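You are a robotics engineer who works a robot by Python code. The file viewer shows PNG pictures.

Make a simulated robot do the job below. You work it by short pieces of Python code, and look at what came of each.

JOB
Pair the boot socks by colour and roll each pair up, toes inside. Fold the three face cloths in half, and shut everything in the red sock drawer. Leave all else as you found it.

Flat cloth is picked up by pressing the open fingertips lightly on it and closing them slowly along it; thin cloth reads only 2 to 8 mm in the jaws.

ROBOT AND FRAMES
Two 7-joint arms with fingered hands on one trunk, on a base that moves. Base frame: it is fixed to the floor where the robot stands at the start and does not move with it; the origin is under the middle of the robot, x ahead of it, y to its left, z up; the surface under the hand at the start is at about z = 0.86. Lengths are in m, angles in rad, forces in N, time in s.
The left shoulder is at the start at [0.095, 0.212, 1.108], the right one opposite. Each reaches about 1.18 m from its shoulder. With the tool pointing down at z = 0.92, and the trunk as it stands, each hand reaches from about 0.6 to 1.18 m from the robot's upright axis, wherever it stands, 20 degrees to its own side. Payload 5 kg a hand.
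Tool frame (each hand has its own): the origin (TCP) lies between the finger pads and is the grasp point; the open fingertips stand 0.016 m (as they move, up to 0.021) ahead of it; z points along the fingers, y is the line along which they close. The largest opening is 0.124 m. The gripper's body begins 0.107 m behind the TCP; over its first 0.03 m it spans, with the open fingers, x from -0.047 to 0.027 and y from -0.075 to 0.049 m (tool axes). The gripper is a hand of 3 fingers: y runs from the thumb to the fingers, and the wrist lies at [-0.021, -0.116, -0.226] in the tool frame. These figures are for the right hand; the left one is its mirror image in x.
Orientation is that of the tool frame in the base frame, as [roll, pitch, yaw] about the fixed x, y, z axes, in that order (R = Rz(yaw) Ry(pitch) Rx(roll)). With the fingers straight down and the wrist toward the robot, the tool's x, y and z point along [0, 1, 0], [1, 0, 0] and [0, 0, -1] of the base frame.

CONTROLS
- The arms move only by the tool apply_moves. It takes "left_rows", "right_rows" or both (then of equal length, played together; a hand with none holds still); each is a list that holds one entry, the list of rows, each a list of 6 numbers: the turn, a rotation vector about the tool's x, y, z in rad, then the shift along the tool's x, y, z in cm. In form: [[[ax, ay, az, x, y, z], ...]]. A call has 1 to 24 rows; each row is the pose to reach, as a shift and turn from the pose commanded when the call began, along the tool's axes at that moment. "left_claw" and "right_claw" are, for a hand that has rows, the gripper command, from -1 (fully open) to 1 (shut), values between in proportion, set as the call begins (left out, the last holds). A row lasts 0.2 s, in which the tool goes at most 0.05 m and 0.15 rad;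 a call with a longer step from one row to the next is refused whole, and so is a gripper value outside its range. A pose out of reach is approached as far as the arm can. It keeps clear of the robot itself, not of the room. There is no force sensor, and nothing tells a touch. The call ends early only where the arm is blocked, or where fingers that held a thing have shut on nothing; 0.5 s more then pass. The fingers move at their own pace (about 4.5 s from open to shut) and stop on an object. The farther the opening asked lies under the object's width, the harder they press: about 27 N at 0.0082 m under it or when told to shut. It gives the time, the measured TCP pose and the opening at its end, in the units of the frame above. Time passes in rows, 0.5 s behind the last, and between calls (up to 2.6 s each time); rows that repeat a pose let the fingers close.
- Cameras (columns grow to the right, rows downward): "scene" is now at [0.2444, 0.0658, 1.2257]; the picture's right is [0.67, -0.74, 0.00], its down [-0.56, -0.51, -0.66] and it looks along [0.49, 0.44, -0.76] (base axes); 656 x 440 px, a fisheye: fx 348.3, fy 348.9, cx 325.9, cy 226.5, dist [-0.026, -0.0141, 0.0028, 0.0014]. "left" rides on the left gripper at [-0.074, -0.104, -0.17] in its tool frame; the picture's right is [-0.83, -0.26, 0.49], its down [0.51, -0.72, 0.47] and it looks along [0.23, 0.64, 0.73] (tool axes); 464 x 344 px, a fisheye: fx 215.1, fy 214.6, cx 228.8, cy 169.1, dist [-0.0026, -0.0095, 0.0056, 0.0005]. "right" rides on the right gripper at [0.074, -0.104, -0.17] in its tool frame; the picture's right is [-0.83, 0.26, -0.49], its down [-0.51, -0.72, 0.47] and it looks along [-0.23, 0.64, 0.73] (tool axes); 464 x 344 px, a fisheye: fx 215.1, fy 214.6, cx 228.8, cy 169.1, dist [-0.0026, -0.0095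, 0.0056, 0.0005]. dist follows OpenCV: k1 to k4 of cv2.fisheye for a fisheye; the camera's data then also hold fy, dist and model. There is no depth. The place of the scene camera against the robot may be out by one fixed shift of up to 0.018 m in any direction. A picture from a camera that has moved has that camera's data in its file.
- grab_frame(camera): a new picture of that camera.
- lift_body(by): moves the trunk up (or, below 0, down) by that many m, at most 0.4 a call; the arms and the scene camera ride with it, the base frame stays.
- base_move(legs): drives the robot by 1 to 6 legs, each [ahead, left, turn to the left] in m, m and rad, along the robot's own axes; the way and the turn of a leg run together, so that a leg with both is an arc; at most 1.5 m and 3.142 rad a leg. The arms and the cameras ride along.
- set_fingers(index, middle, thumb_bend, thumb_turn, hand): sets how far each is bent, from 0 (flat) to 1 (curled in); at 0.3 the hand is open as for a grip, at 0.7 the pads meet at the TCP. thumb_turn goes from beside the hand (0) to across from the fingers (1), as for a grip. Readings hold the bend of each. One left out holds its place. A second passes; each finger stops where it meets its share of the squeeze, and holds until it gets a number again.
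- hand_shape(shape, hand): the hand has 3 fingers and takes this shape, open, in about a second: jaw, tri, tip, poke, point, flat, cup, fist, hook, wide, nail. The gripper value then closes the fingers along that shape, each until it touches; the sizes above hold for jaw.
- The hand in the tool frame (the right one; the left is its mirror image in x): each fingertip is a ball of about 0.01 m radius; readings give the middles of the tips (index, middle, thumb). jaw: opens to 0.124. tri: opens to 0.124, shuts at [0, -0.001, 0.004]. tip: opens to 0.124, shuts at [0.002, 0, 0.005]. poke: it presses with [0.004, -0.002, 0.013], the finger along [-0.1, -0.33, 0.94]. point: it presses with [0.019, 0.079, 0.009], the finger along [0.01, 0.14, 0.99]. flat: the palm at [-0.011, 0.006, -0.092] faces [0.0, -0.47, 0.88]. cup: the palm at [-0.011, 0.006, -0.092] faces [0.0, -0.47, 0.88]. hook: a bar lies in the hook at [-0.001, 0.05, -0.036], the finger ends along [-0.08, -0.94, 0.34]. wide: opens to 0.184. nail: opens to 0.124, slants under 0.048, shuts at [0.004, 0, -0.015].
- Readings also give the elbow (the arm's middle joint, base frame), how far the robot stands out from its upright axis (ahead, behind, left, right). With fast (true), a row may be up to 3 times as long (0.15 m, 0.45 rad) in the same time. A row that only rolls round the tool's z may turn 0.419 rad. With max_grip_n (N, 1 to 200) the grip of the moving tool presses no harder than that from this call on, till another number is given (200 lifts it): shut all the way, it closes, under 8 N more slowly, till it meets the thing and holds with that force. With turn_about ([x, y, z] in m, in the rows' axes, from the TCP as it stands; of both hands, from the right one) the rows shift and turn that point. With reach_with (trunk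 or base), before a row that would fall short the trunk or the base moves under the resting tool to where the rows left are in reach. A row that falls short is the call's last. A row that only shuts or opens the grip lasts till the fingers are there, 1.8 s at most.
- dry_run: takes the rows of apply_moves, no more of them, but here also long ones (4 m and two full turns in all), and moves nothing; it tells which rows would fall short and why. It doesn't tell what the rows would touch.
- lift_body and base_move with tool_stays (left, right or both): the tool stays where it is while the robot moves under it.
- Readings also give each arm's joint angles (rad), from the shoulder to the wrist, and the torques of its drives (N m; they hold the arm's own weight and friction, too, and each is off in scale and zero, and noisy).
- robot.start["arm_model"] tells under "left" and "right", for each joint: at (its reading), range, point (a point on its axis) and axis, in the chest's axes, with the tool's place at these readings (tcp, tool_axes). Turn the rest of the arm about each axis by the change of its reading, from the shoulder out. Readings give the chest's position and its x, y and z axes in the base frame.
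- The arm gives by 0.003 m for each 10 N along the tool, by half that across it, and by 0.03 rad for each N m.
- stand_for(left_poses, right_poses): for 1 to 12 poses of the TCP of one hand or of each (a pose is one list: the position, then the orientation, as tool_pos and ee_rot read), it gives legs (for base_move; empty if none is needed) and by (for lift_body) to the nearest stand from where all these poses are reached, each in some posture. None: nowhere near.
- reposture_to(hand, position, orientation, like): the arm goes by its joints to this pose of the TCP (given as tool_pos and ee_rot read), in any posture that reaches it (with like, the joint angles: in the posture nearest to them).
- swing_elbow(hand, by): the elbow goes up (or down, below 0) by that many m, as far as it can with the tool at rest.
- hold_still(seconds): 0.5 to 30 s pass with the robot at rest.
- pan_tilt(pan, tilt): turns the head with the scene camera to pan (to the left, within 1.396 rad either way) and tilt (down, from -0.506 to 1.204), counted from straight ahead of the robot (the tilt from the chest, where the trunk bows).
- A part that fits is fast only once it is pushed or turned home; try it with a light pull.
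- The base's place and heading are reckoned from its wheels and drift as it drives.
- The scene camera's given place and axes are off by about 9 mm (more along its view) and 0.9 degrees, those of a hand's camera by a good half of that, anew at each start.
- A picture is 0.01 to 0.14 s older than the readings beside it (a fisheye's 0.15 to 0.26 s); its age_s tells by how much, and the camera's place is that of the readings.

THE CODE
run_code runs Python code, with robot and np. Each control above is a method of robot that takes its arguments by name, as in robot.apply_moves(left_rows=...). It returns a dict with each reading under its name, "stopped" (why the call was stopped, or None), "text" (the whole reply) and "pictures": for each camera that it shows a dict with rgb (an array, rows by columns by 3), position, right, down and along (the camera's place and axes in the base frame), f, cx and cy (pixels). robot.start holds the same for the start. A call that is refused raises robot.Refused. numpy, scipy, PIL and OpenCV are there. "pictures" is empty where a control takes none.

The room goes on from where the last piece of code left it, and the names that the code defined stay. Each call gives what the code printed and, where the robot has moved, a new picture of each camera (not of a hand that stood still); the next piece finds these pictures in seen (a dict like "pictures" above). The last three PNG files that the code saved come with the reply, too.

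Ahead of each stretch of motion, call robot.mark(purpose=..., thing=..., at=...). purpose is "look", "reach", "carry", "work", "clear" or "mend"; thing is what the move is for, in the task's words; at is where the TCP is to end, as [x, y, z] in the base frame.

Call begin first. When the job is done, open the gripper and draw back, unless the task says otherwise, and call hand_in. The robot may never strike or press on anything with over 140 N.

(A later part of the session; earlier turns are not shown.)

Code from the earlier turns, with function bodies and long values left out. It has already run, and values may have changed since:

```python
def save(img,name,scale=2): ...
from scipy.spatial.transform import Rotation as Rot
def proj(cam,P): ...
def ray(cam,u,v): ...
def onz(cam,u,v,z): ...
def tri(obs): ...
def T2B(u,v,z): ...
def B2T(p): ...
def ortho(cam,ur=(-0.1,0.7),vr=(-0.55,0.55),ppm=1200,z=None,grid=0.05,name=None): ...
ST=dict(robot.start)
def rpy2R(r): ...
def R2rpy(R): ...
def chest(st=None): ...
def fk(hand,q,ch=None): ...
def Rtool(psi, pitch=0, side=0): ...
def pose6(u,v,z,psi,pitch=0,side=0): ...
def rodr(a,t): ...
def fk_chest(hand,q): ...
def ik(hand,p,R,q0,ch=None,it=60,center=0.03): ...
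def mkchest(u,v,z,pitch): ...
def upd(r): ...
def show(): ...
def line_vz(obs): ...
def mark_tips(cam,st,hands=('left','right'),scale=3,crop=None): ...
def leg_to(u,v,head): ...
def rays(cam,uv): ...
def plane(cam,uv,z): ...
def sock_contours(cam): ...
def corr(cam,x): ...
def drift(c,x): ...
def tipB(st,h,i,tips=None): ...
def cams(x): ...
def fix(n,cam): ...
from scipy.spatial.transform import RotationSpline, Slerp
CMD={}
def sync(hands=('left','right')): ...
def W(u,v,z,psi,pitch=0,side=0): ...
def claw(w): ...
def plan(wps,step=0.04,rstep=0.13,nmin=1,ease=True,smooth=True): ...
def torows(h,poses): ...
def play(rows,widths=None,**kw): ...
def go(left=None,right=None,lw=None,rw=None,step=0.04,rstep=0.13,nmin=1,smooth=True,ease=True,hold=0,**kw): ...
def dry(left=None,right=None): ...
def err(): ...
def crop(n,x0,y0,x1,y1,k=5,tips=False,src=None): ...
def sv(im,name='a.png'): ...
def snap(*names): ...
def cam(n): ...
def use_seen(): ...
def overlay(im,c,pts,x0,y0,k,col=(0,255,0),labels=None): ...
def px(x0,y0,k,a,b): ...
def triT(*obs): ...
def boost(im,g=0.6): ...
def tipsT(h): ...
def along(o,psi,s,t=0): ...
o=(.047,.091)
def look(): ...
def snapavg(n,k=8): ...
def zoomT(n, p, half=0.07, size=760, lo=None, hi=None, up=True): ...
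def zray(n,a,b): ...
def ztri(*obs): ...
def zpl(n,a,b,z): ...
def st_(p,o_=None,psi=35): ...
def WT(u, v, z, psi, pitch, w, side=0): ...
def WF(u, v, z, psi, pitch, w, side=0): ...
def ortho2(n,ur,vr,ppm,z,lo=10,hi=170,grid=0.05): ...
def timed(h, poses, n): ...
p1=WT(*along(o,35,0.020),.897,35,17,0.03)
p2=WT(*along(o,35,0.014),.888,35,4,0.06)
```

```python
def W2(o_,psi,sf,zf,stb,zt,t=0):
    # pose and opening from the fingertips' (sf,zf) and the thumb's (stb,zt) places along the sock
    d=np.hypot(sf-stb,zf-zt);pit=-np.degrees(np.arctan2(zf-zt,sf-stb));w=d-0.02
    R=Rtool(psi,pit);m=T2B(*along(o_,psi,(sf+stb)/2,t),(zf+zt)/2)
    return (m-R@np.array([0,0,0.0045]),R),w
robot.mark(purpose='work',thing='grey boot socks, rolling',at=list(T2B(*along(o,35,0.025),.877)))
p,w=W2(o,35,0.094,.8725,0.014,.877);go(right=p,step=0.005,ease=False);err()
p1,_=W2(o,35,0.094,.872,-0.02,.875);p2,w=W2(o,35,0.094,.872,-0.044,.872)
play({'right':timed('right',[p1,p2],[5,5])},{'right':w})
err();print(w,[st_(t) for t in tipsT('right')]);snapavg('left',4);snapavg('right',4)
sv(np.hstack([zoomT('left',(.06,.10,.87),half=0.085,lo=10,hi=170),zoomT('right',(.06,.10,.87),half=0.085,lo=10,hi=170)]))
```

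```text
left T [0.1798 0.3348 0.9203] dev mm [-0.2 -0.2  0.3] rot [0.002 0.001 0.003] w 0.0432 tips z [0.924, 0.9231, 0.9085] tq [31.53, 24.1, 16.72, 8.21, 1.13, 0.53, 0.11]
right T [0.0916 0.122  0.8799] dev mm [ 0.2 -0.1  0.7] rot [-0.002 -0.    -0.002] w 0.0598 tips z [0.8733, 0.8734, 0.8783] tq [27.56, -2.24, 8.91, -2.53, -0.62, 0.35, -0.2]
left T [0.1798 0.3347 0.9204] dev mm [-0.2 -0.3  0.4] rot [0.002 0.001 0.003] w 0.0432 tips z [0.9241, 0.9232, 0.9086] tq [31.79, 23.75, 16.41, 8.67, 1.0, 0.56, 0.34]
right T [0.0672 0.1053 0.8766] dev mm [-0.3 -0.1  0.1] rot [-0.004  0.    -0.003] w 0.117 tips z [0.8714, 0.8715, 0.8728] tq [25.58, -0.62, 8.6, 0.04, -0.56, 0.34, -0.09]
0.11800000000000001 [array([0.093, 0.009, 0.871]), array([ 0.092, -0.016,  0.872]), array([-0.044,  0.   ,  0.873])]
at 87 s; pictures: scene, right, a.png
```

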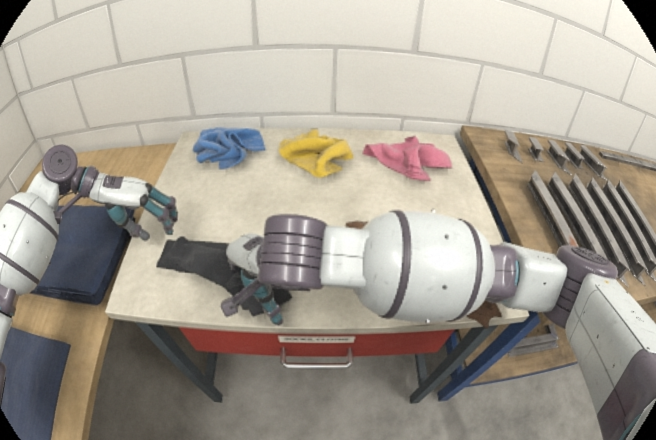

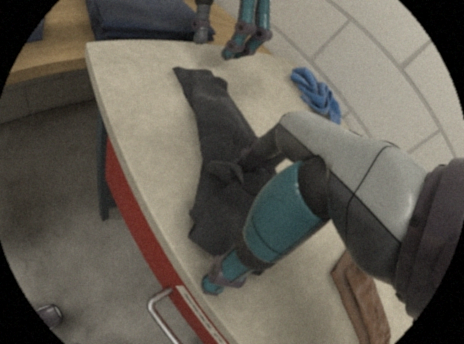

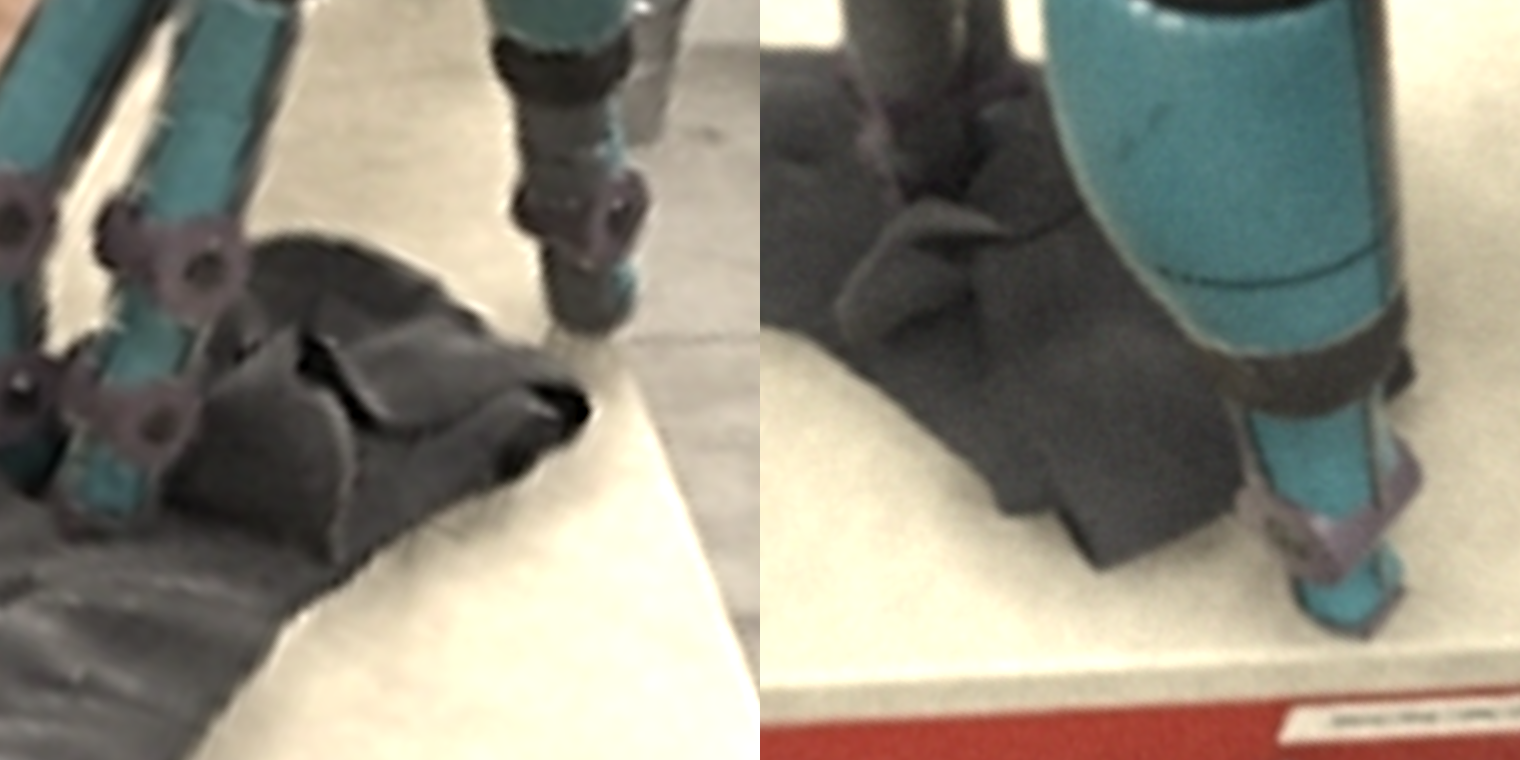

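```python
robot.mark(purpose='work',thing='grey boot socks, holding the legs',at=list(T2B(.148,.285,.876)))
pL=W(.150,.290,.8765,-95,-8)
r=dry(left=[pL])
go(left=[W(.158,.30,.905,-92,-10),pL],lw=0.02,step=0.014)
err();snapavg('left',8);snapavg('right',8)
sv(np.hstack([zoomT('left',(.075,.11,.875),half=0.06,lo=10,hi=120),zoomT('right',(.075,.11,.875),half=0.06,lo=20,hi=110)]))
```

```text
every row is in reach
left fingertips at the last pose, as now bent (base frame): [[0.551, 0.658, 0.876], [0.576, 0.665, 0.876], [0.544, 0.723, 0.868]]
left T [0.1499 0.2897 0.8791] dev mm [-0.1 -0.3  2.6] rot [-0.004  0.001  0.004] w 0.0197 tips z [0.8771, 0.8768, 0.8731] tq [29.13, 19.95, 14.01, 6.91, 0.24, 0.21, 0.0]
right T [0.0668 0.1054 0.8768] dev mm [-0.7  0.1  0.3] rot [-0.002  0.    -0.002] w 0.1166 tips z [0.8715, 0.8741, 0.8737] tq [26.32, -0.26, 9.85, 0.73, -0.75, 0.63, -0.36]
at 88 s; pictures: scene, left, a.png
```

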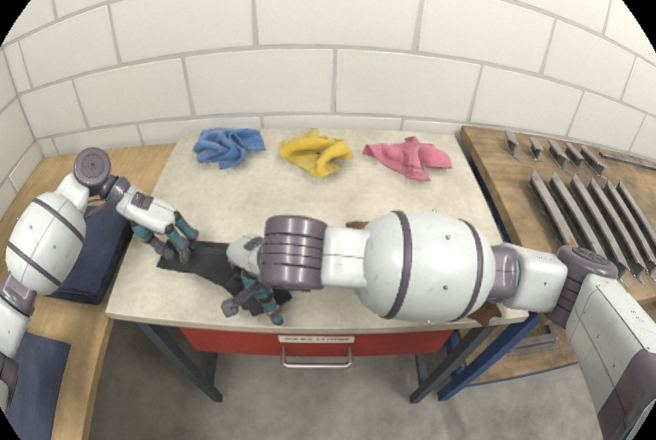

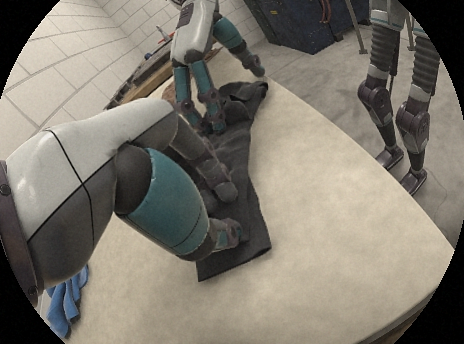

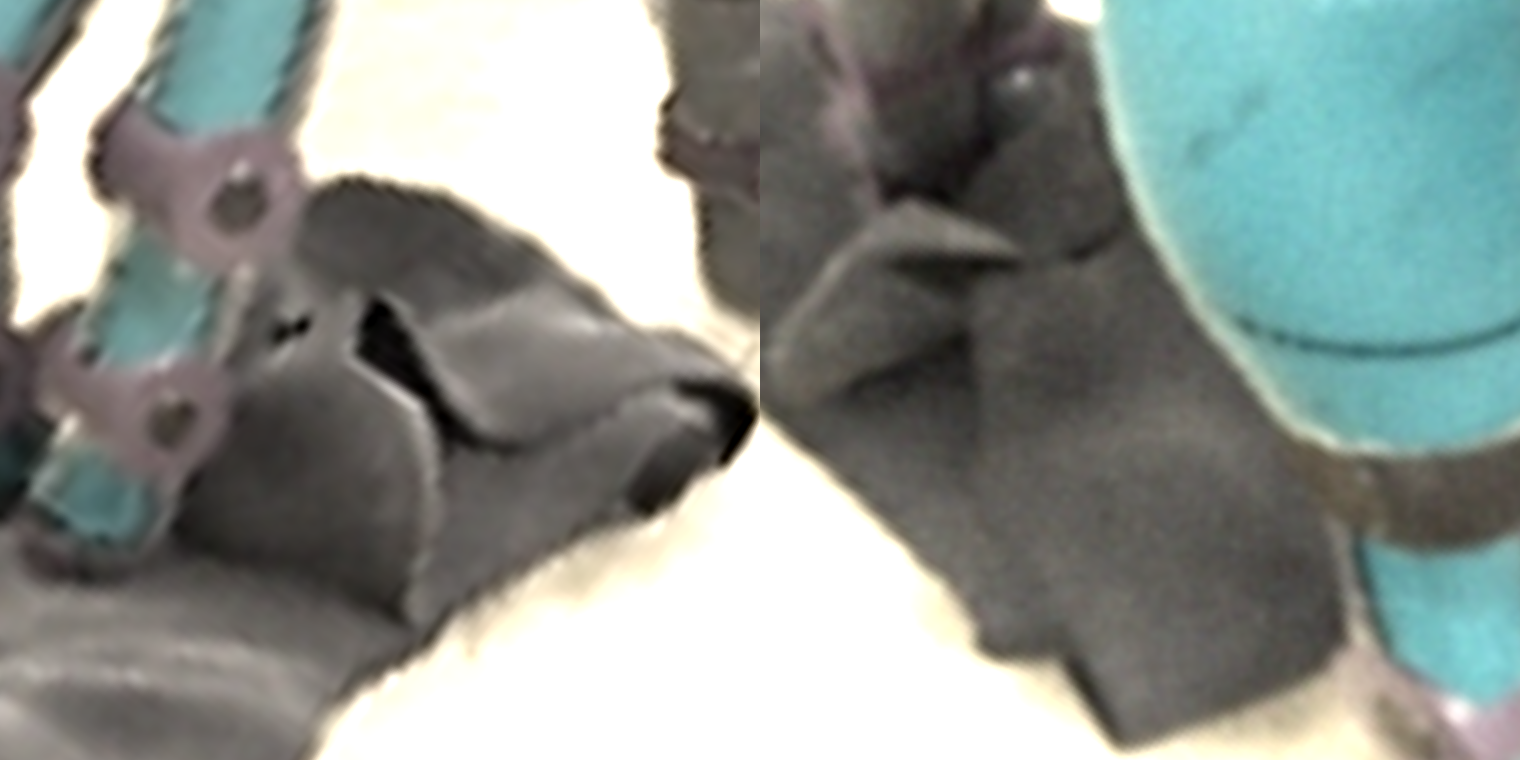

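```python
robot.mark(purpose='work',thing='grey boot socks, rolling',at=list(T2B(*along(o,35,0.0),.879)))
p1,_=W2(o,35,0.088,.8775,-0.044,.873);p2,w=W2(o,35,0.038,.8775,-0.044,.872)
play({'right':timed('right',[p1,p2],[1,8])},{'right':w})
def errR(h='right'):
    R=rpy2R(ST[h+'_ee_rot']);p=np.array(ST[h+'_tool_pos'])
    print(h,'T',B2T(p).round(4),'dev',((B2T(p)-B2T(CMD[h][0]))*1000).round(1),'w',ST[h+'_grip_width'],'tips',[list(map(float,t)) for t in tipsT(h)])
errR();print([st_(t) for t in tipsT('right')])
def view(p,half=0.07,hi=130,k=5,names=('left','right'),name='a.png'):
    for n in names:snapavg(n,k)
    sv(np.hstack([zoomT(n,p,half=half,lo=10,hi=hi,size=1520//max(2,len(names))) for n in names]),name)
view((.05,.095,.878))
```

```text
right T [0.0441 0.0897 0.8795] dev [-0.2  0.6  0.3] w 0.0626 tips [[0.072, 0.12, 0.8776], [0.0876, 0.1013, 0.8781], [0.01, 0.0655, 0.8735]]
[array([0.037, 0.009, 0.878]), array([ 0.039, -0.015,  0.878]), array([-0.045,  0.   ,  0.874])]
at 91 s; pictures: scene, right, a.png
```

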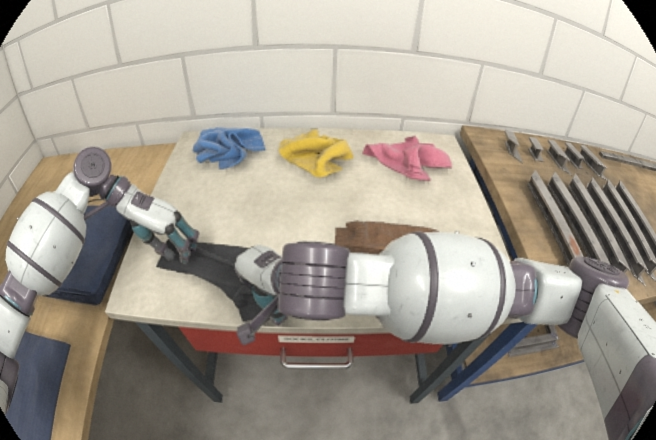

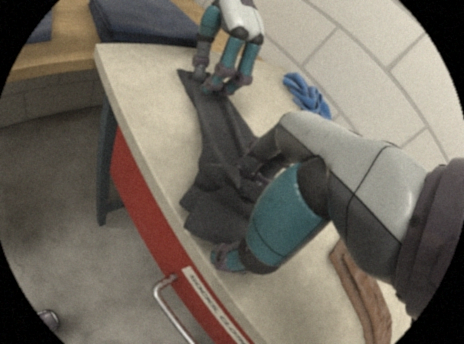

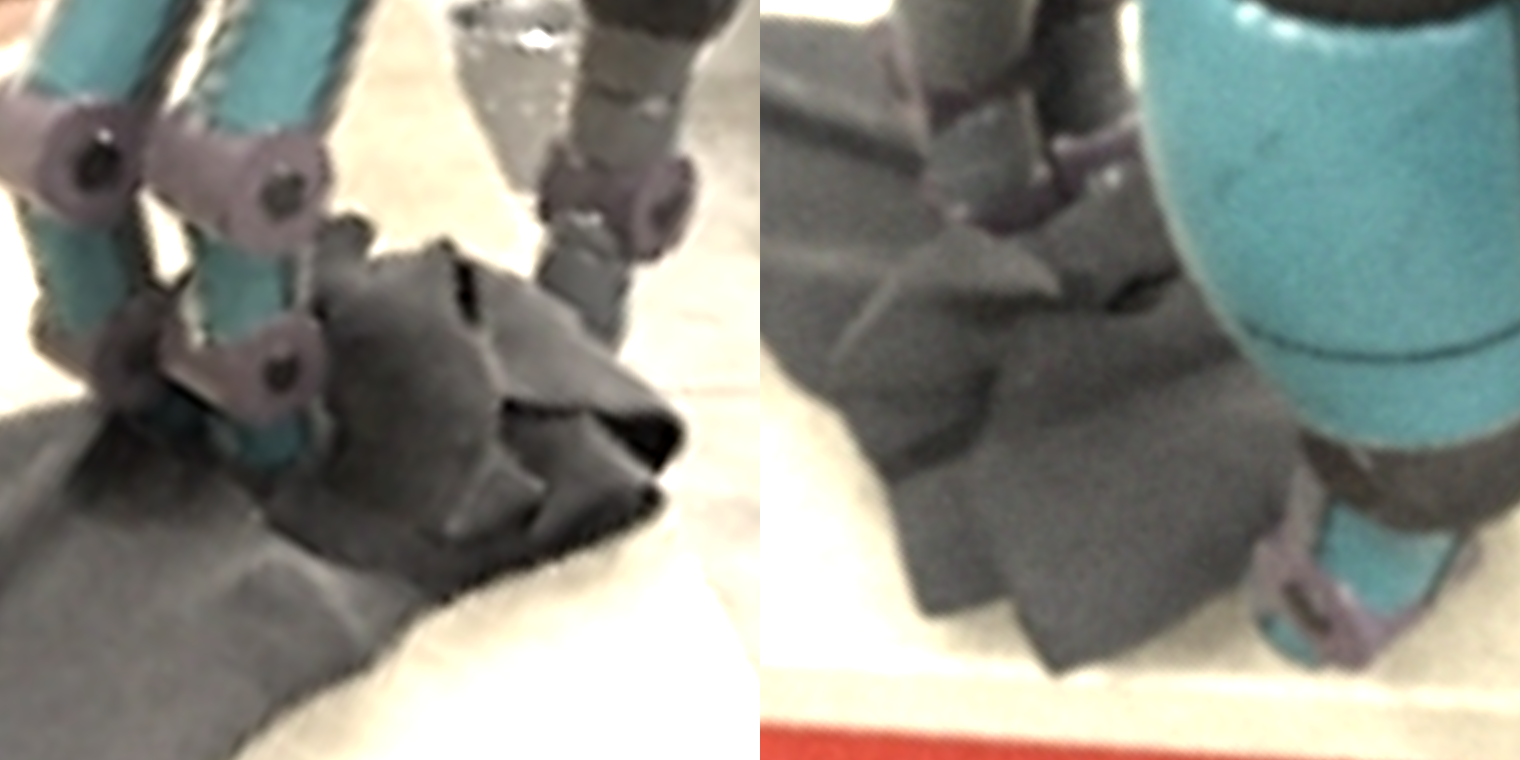

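```python
robot.mark(purpose='work',thing='grey boot socks, rolling',at=list(T2B(*along(o,35,-0.025),.879)))
p0,_=W2(o,35,0.040,.892,-0.046,.873);p1,_=W2(o,35,0.018,.916,-0.047,.873);p2,_=W2(o,35,-0.012,.908,-0.047,.872);p3,w=W2(o,35,-0.002,.879,-0.047,.871)
go(right=[p0,p1],step=0.02,rstep=0.14,ease=False)
play({'right':timed('right',[p2,p3],[5,5])},{'right':w})
errR();print([st_(t) for t in tipsT('right')]);view((.04,.085,.878))
```

```text
right T [0.0259 0.0766 0.8798] dev [-0.4  0.1  0.4] w 0.0245 tips [[0.0396, 0.0956, 0.8789], [0.0537, 0.0763, 0.879], [0.0081, 0.0645, 0.8717]]
[array([-0.003,  0.008,  0.879]), array([-0.003, -0.016,  0.879]), array([-0.047,  0.001,  0.872])]
at 95 s; pictures: scene, right, left, a.png
```

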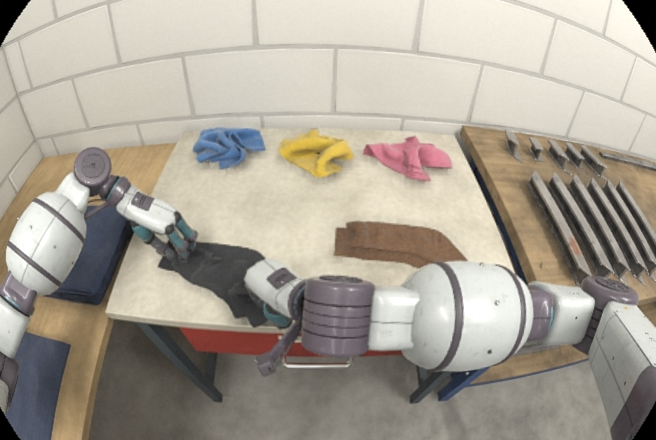

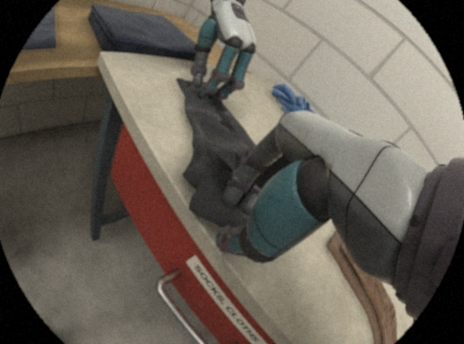

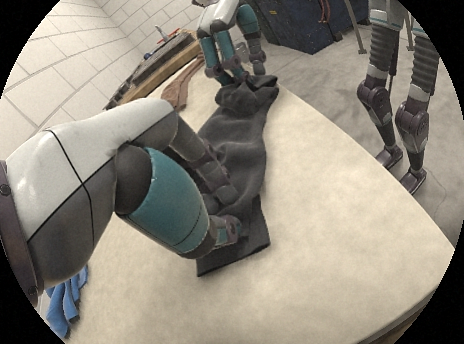

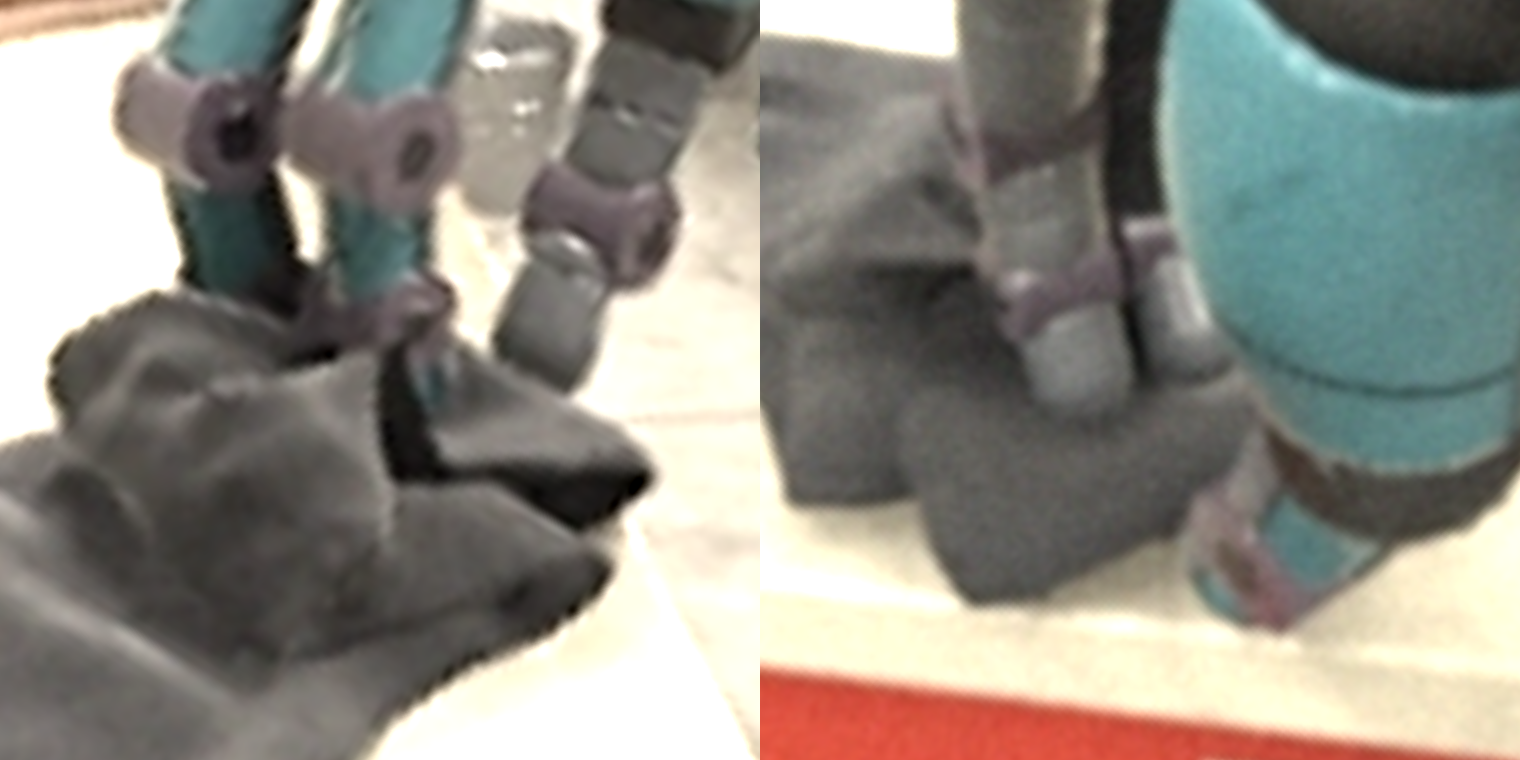

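```python
err()
sv(np.hstack([zoomT('left',(.11,.18,.87),half=0.13,lo=10,hi=150),zoomT('right',(.10,.17,.87),half=0.15,lo=10,hi=150)]))
snapavg('scene',4)
sv(np.hstack([ortho2('scene',(-0.03,0.27),(0,0.4),1900,0.868),ortho2('right',(-0.03,0.27),(0,0.4),1900,0.868)]),'b.png')
```

```text
left T [0.1498 0.2897 0.8785] dev mm [-0.2 -0.3  2. ] rot [-0.003 -0.001  0.004] w 0.0146 tips z [0.8757, 0.8759, 0.8729] tq [29.83, 19.62, 15.27, 6.66, 0.59, 0.32, -0.06]
right T [0.0259 0.0766 0.8798] dev mm [-0.4  0.1  0.4] rot [ 0.     0.005 -0.001] w 0.0245 tips z [0.8789, 0.879, 0.8717] tq [23.45, 1.61, 9.13, 1.3, -0.94, 0.49, -0.1]
at 95 s; pictures: a.png, b.png
```

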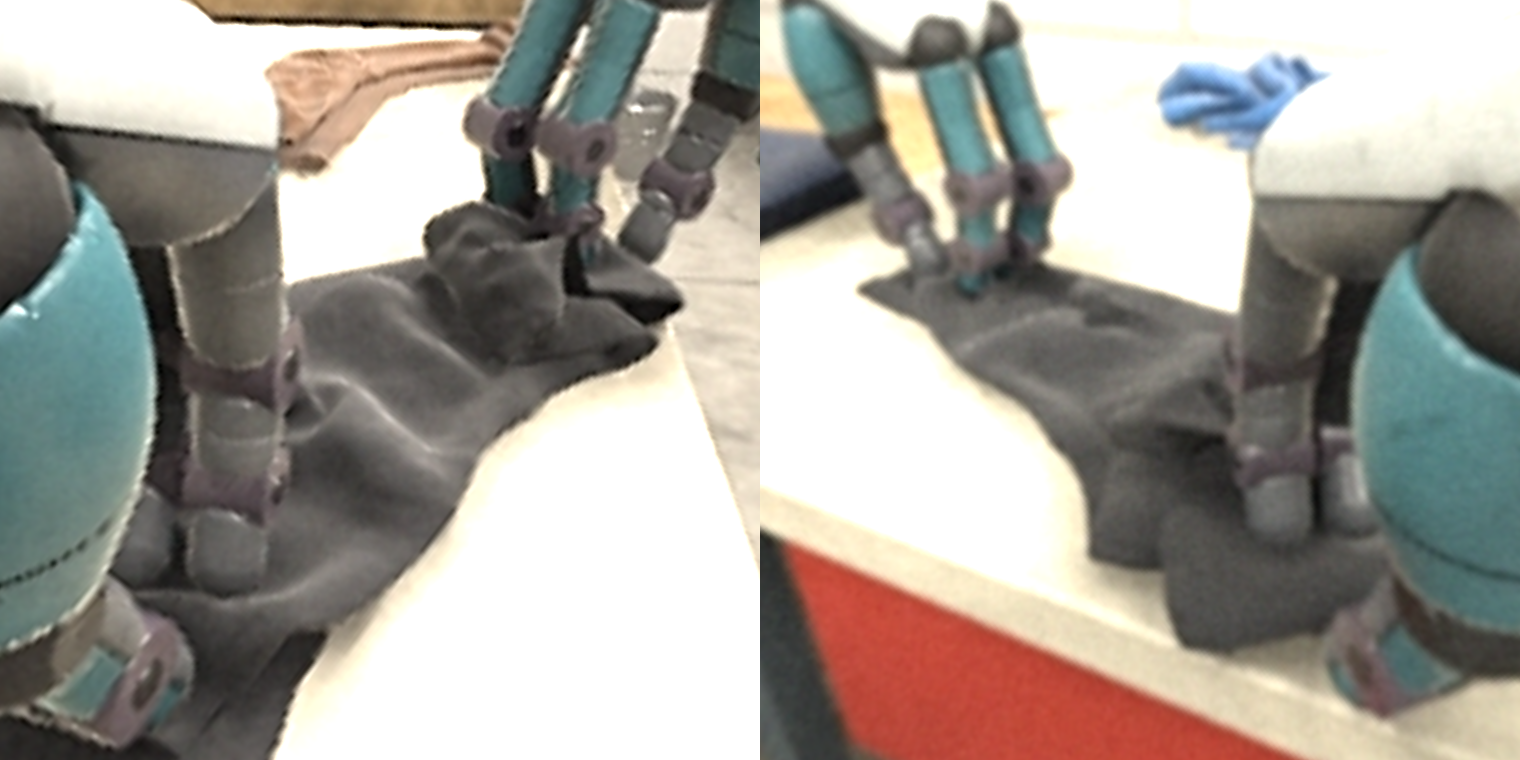

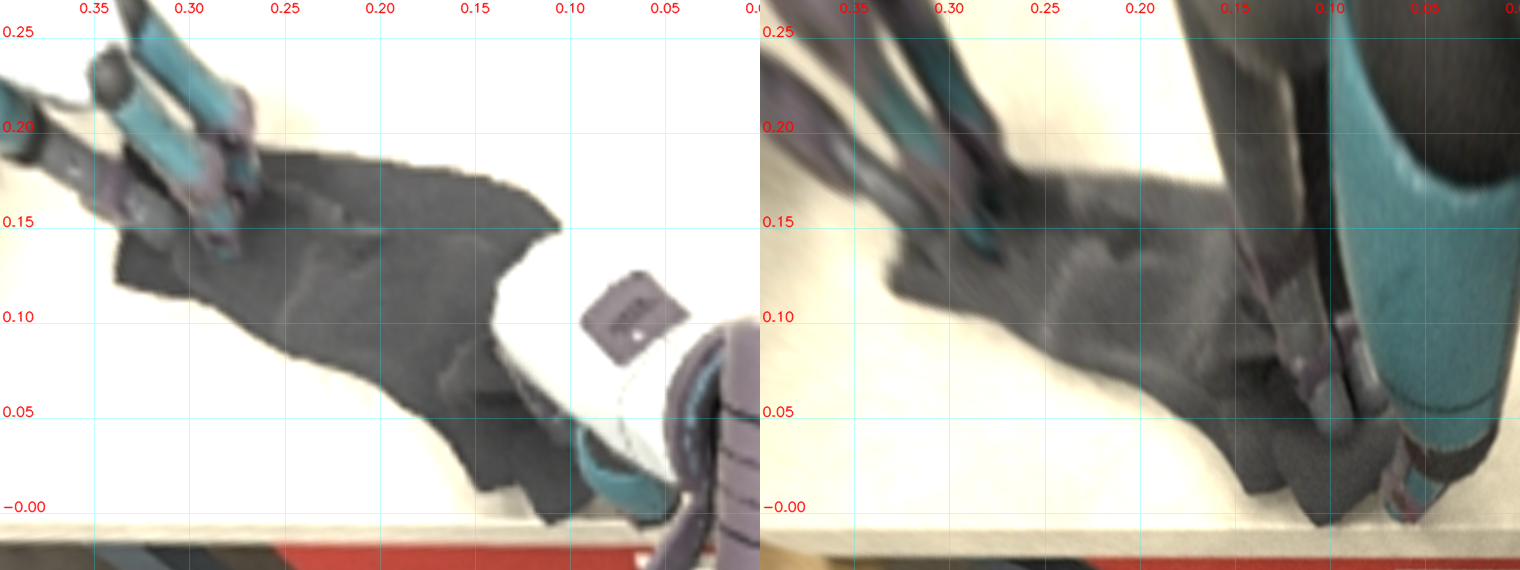

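```python
robot.mark(purpose='work',thing='grey boot socks, rolling',at=list(T2B(*along(o,35,0.015,0.008),.915)))
p0,_=W2(o,35,0.002,.886,-0.042,.872,0.003);p1,_=W2(o,35,0.010,.878,-0.036,.871,0.004)
go(right=[p0,p1],step=0.008,ease=False)
p2=W(*along(o,35,-0.001,0.004),.8785,35,-12)
play({'right':timed('right',[p2,p2],[5,2])},{'right':0})
errR();print(ST['right_fingertips'])
go(right=[W(*along(o,35,0.0,0.005),.898,37,-5),W(*along(o,35,0.018,0.008),.918,41,15)],step=0.012)
errR();view((.055,.10,.885),half=0.08)
```

```text
right T [0.0439 0.0944 0.8789] dev [0.  0.7 0.4] w 0.0 tips [[0.0452, 0.1048, 0.874], [0.0563, 0.0845, 0.8755], [0.036, 0.0878, 0.8716]]
[[0.0077, 0.0058, 0.0063], [-0.0152, 0.0036, 0.0042], [-0.0009, -0.0116, 0.005]]
right T [0.0572 0.1082 0.9175] dev [ 0.   0.3 -0.5] w 0.0 tips [[0.0552, 0.1166, 0.9099], [0.069, 0.0983, 0.9125], [0.0485, 0.0988, 0.9171]]
at 101 s; pictures: scene, right, a.png
```

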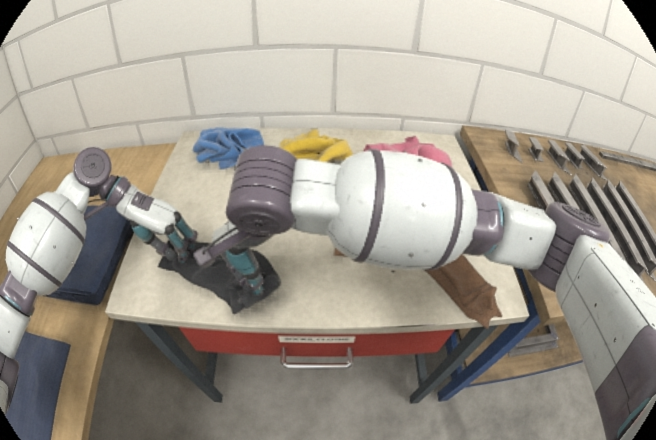

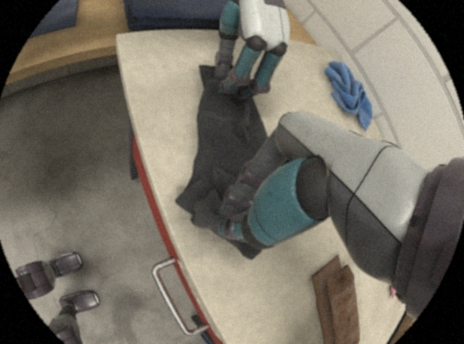

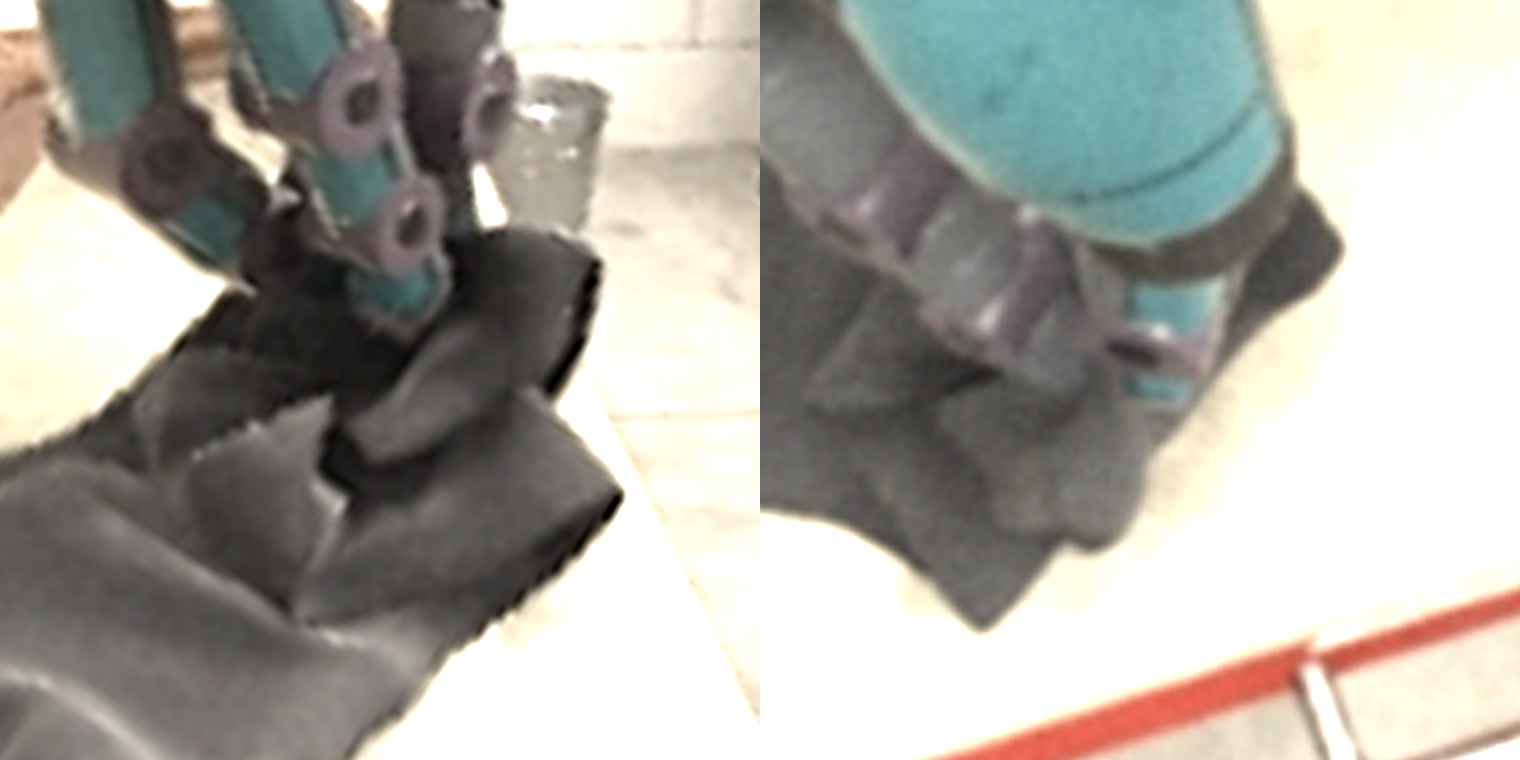

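```python
robot.mark(purpose='work',thing='grey boot socks, rolling',at=list(T2B(.092,.162,.915)))
go(right=[W(.072,.130,.927,46,28),W(.092,.162,.918,52,35)],step=0.012)
errR();view((.08,.135,.885),half=0.09,names=('left','right','scene'))
```

```text
right T [0.092  0.1615 0.9182] dev [-0.  -0.5  0.2] w 0.0 tips [[0.0866, 0.1672, 0.9097], [0.1043, 0.1526, 0.9126], [0.0856, 0.1524, 0.9209]]
at 105 s; pictures: scene, right, a.png
```

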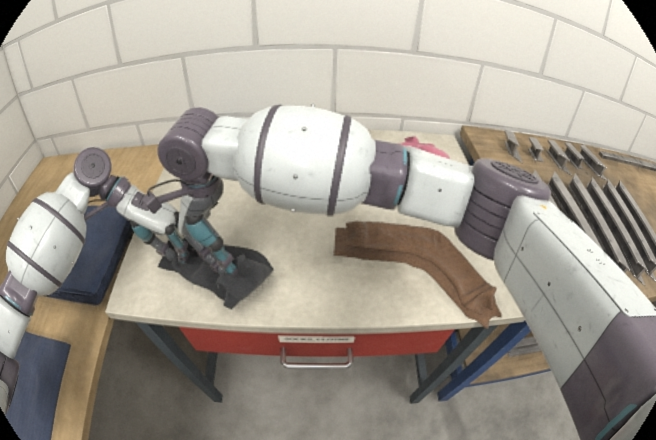

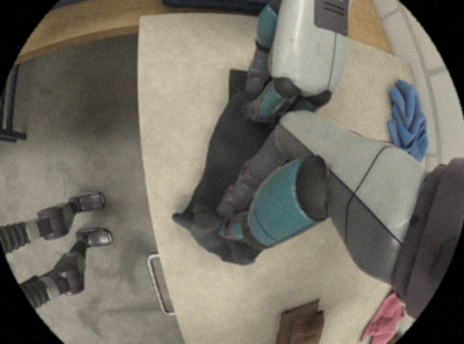

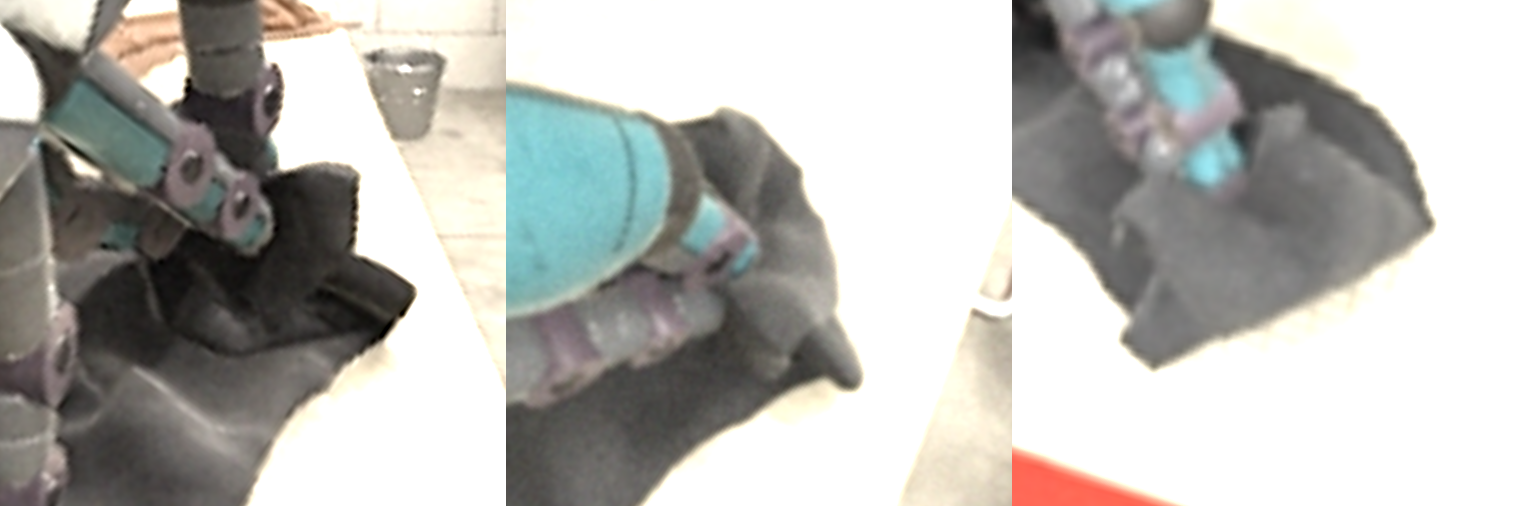

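```python
robot.mark(purpose='mend',thing='grey boot socks, toes',at=list(T2B(.022,.068,.882)))
go(right=[W(.058,.112,.925,45,15),W(.032,.078,.903,38,-5),W(.022,.068,.881,35,-12)],step=0.015)
p1=W(.026,.071,.886,35,-14);p2=W(.045,.095,.935,40,-8)
play({'right':timed('right',[p1,p2],[4,3])},{'right':0.045})
errR();view((.06,.11,.875),half=0.09)
snapavg('scene',3)
sv(np.hstack([ortho2('scene',(-0.03,0.27),(0,0.4),1900,0.868),ortho2('right',(-0.03,0.27),(0,0.4),1900,0.868)]),'b.png')
```

```text
right T [0.0441 0.0947 0.9348] dev [-0.9 -0.3 -0.2] w 0.0462 tips [[0.0646, 0.1217, 0.9343], [0.0796, 0.1042, 0.9338], [0.0192, 0.074, 0.9271]]
at 109 s; pictures: scene, right, a.png, b.png
```

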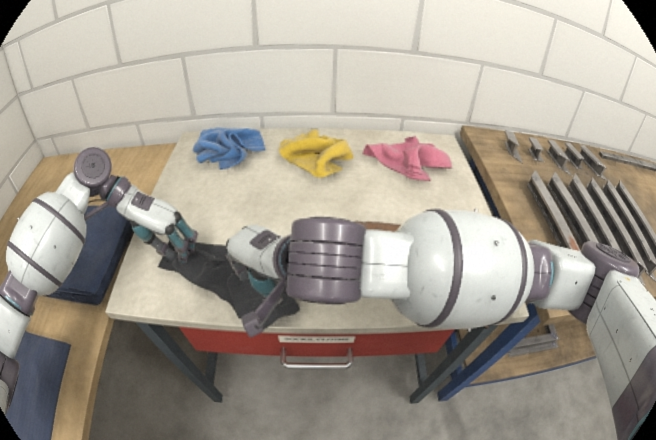

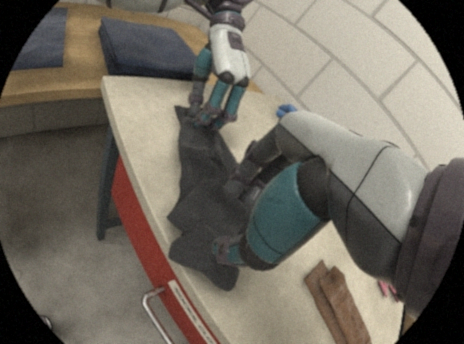

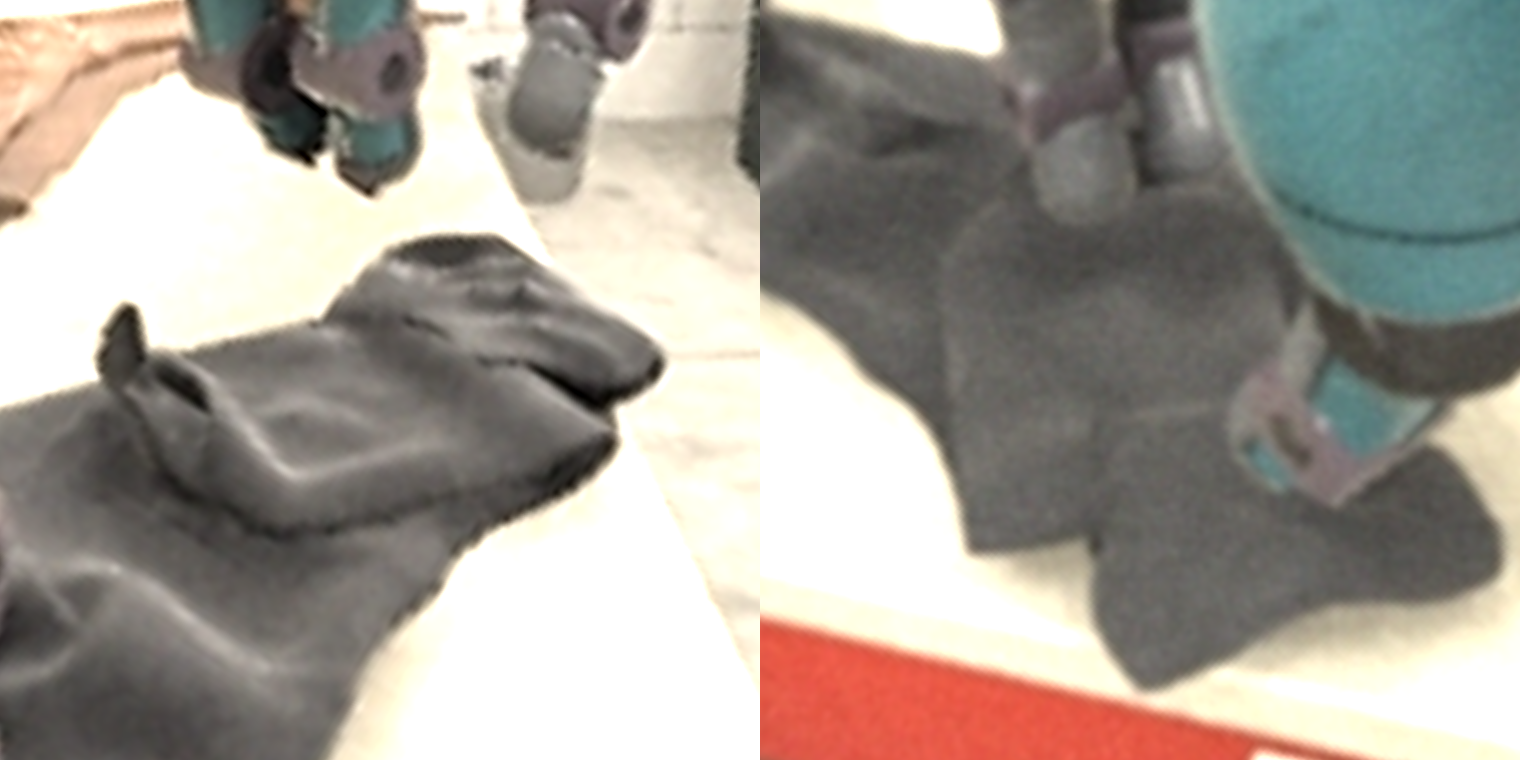

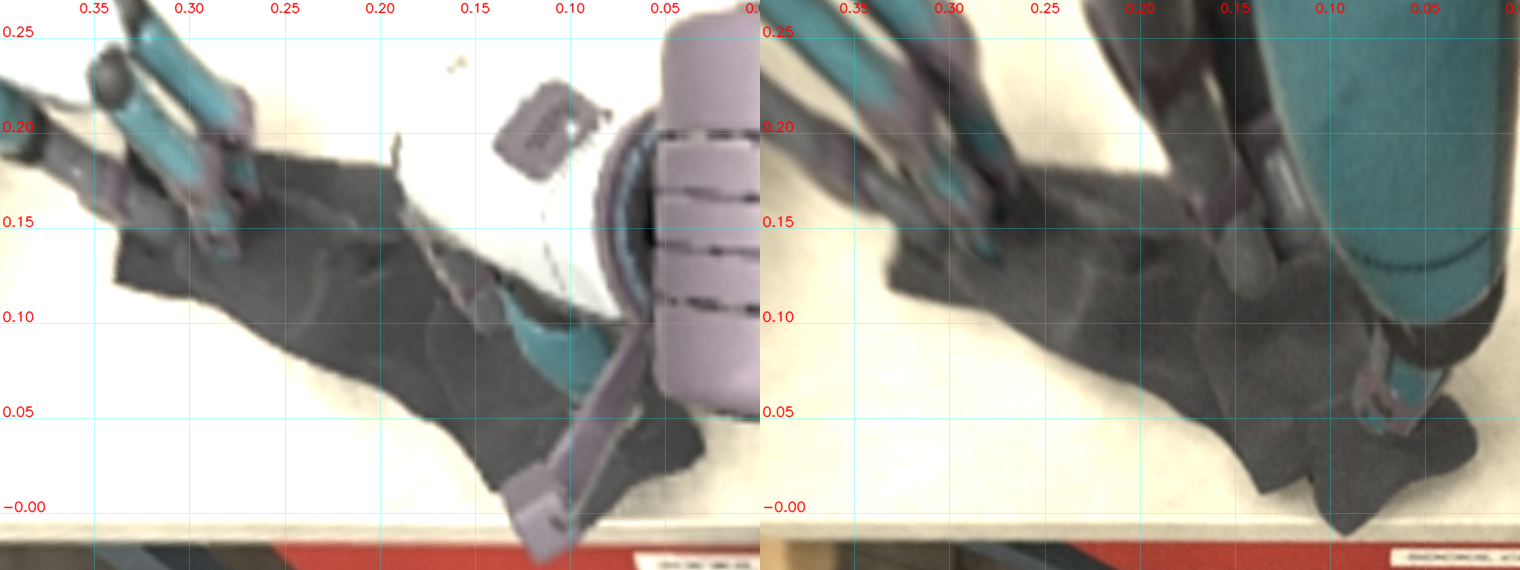

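```python
o2=(.108,.128)
robot.mark(purpose='mend',thing='grey boot sock, upper toe',at=list(T2B(.0,.06,.895)))
p1,w=W2(o2,24,0.026,.915,-0.040,.918);p2,w=W2(o2,24,0.026,.877,-0.040,.882)
go(right=[p1,p2],step=0.02)
p3=W(*along(o2,24,-0.016),.8815,24,8)
play({'right':timed('right',[p3,p3],[8,2])},{'right':0});errR()
go(right=[W(*along(o2,24,-0.022),.905,24,5),W(*along(o2,24,-0.055),.945,26,-10),W(.012,.078,.95,30,-30)],step=0.02)
errR();view((.03,.08,.89),half=0.10)
```

```text
right T [0.0934 0.1212 0.8815] dev [-0.  -0.3  0. ] w 0.0 tips [[0.0905, 0.1331, 0.8766], [0.1025, 0.1085, 0.8764], [0.0826, 0.1159, 0.8795]]
right T [0.0121 0.0774 0.9498] dev [ 0.1 -0.6 -0.2] w 0.0 tips [[0.0112, 0.0905, 0.9476], [0.0246, 0.067, 0.9477], [0.0059, 0.0707, 0.9401]]
at 117 s; pictures: scene, right, a.png
```

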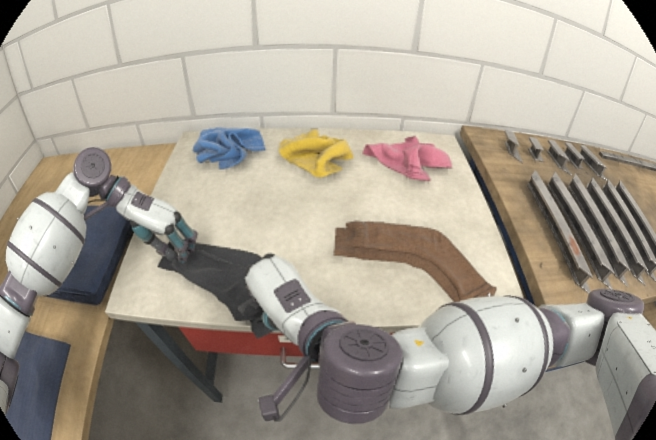

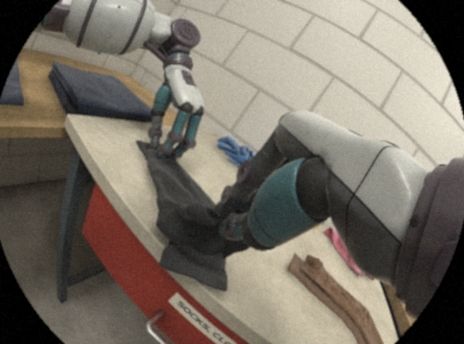

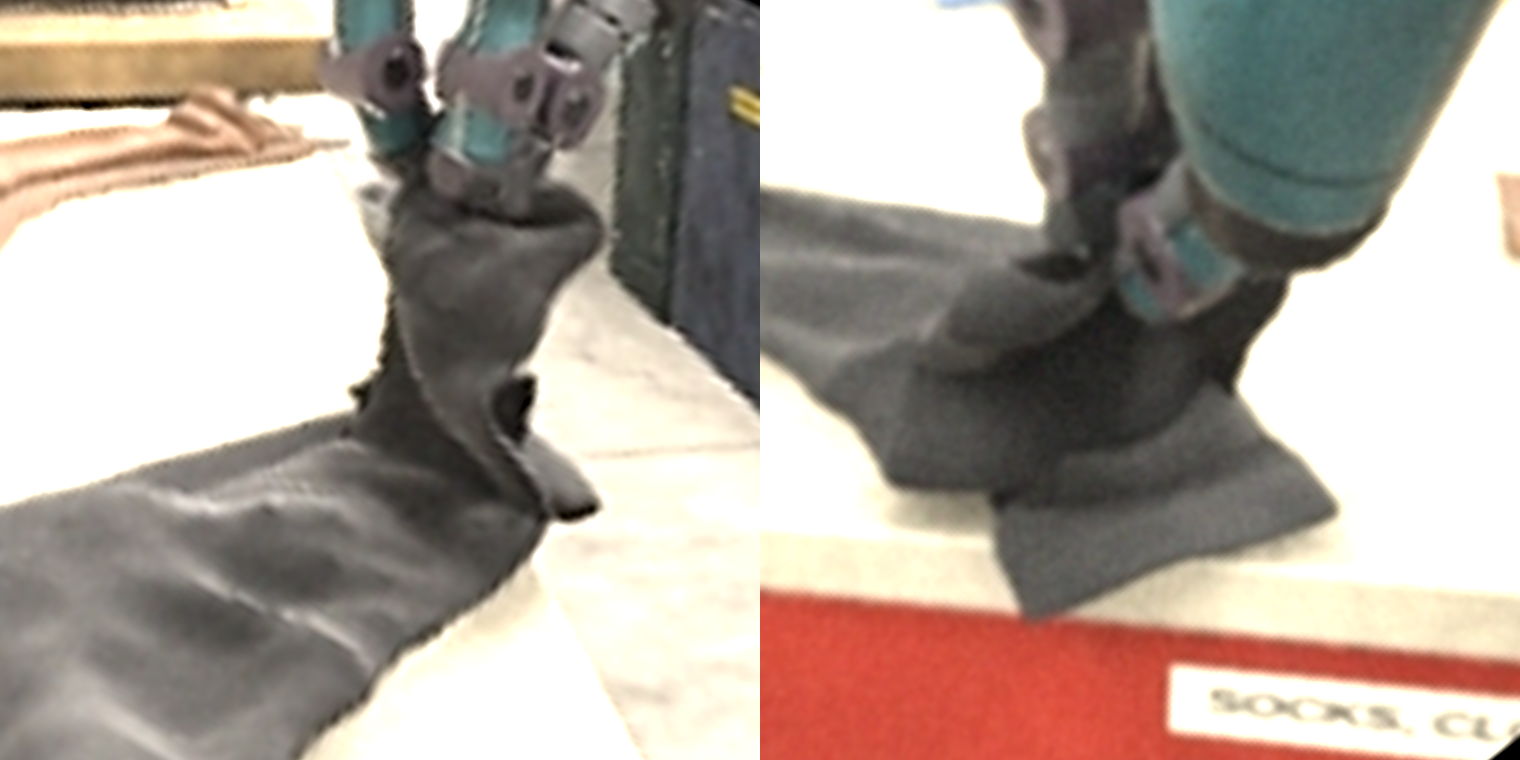

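```python
robot.mark(purpose='mend',thing='grey boot sock, upper toe',at=list(T2B(-.042,.03,.885)))
go(right=[W(-.018,.05,.93,33,-45),W(-.044,.026,.888,35,-60)],step=0.015)
errR();view((-.0,.06,.87),half=0.09)
```

```text
right T [-0.0436  0.0259  0.8871] dev [ 0.4 -0.1 -0.9] w 0.0 tips [[-0.0457, 0.0375, 0.8876], [-0.03, 0.0168, 0.8881], [-0.0444, 0.0222, 0.8744]]
at 119 s; pictures: scene, right, a.png
```

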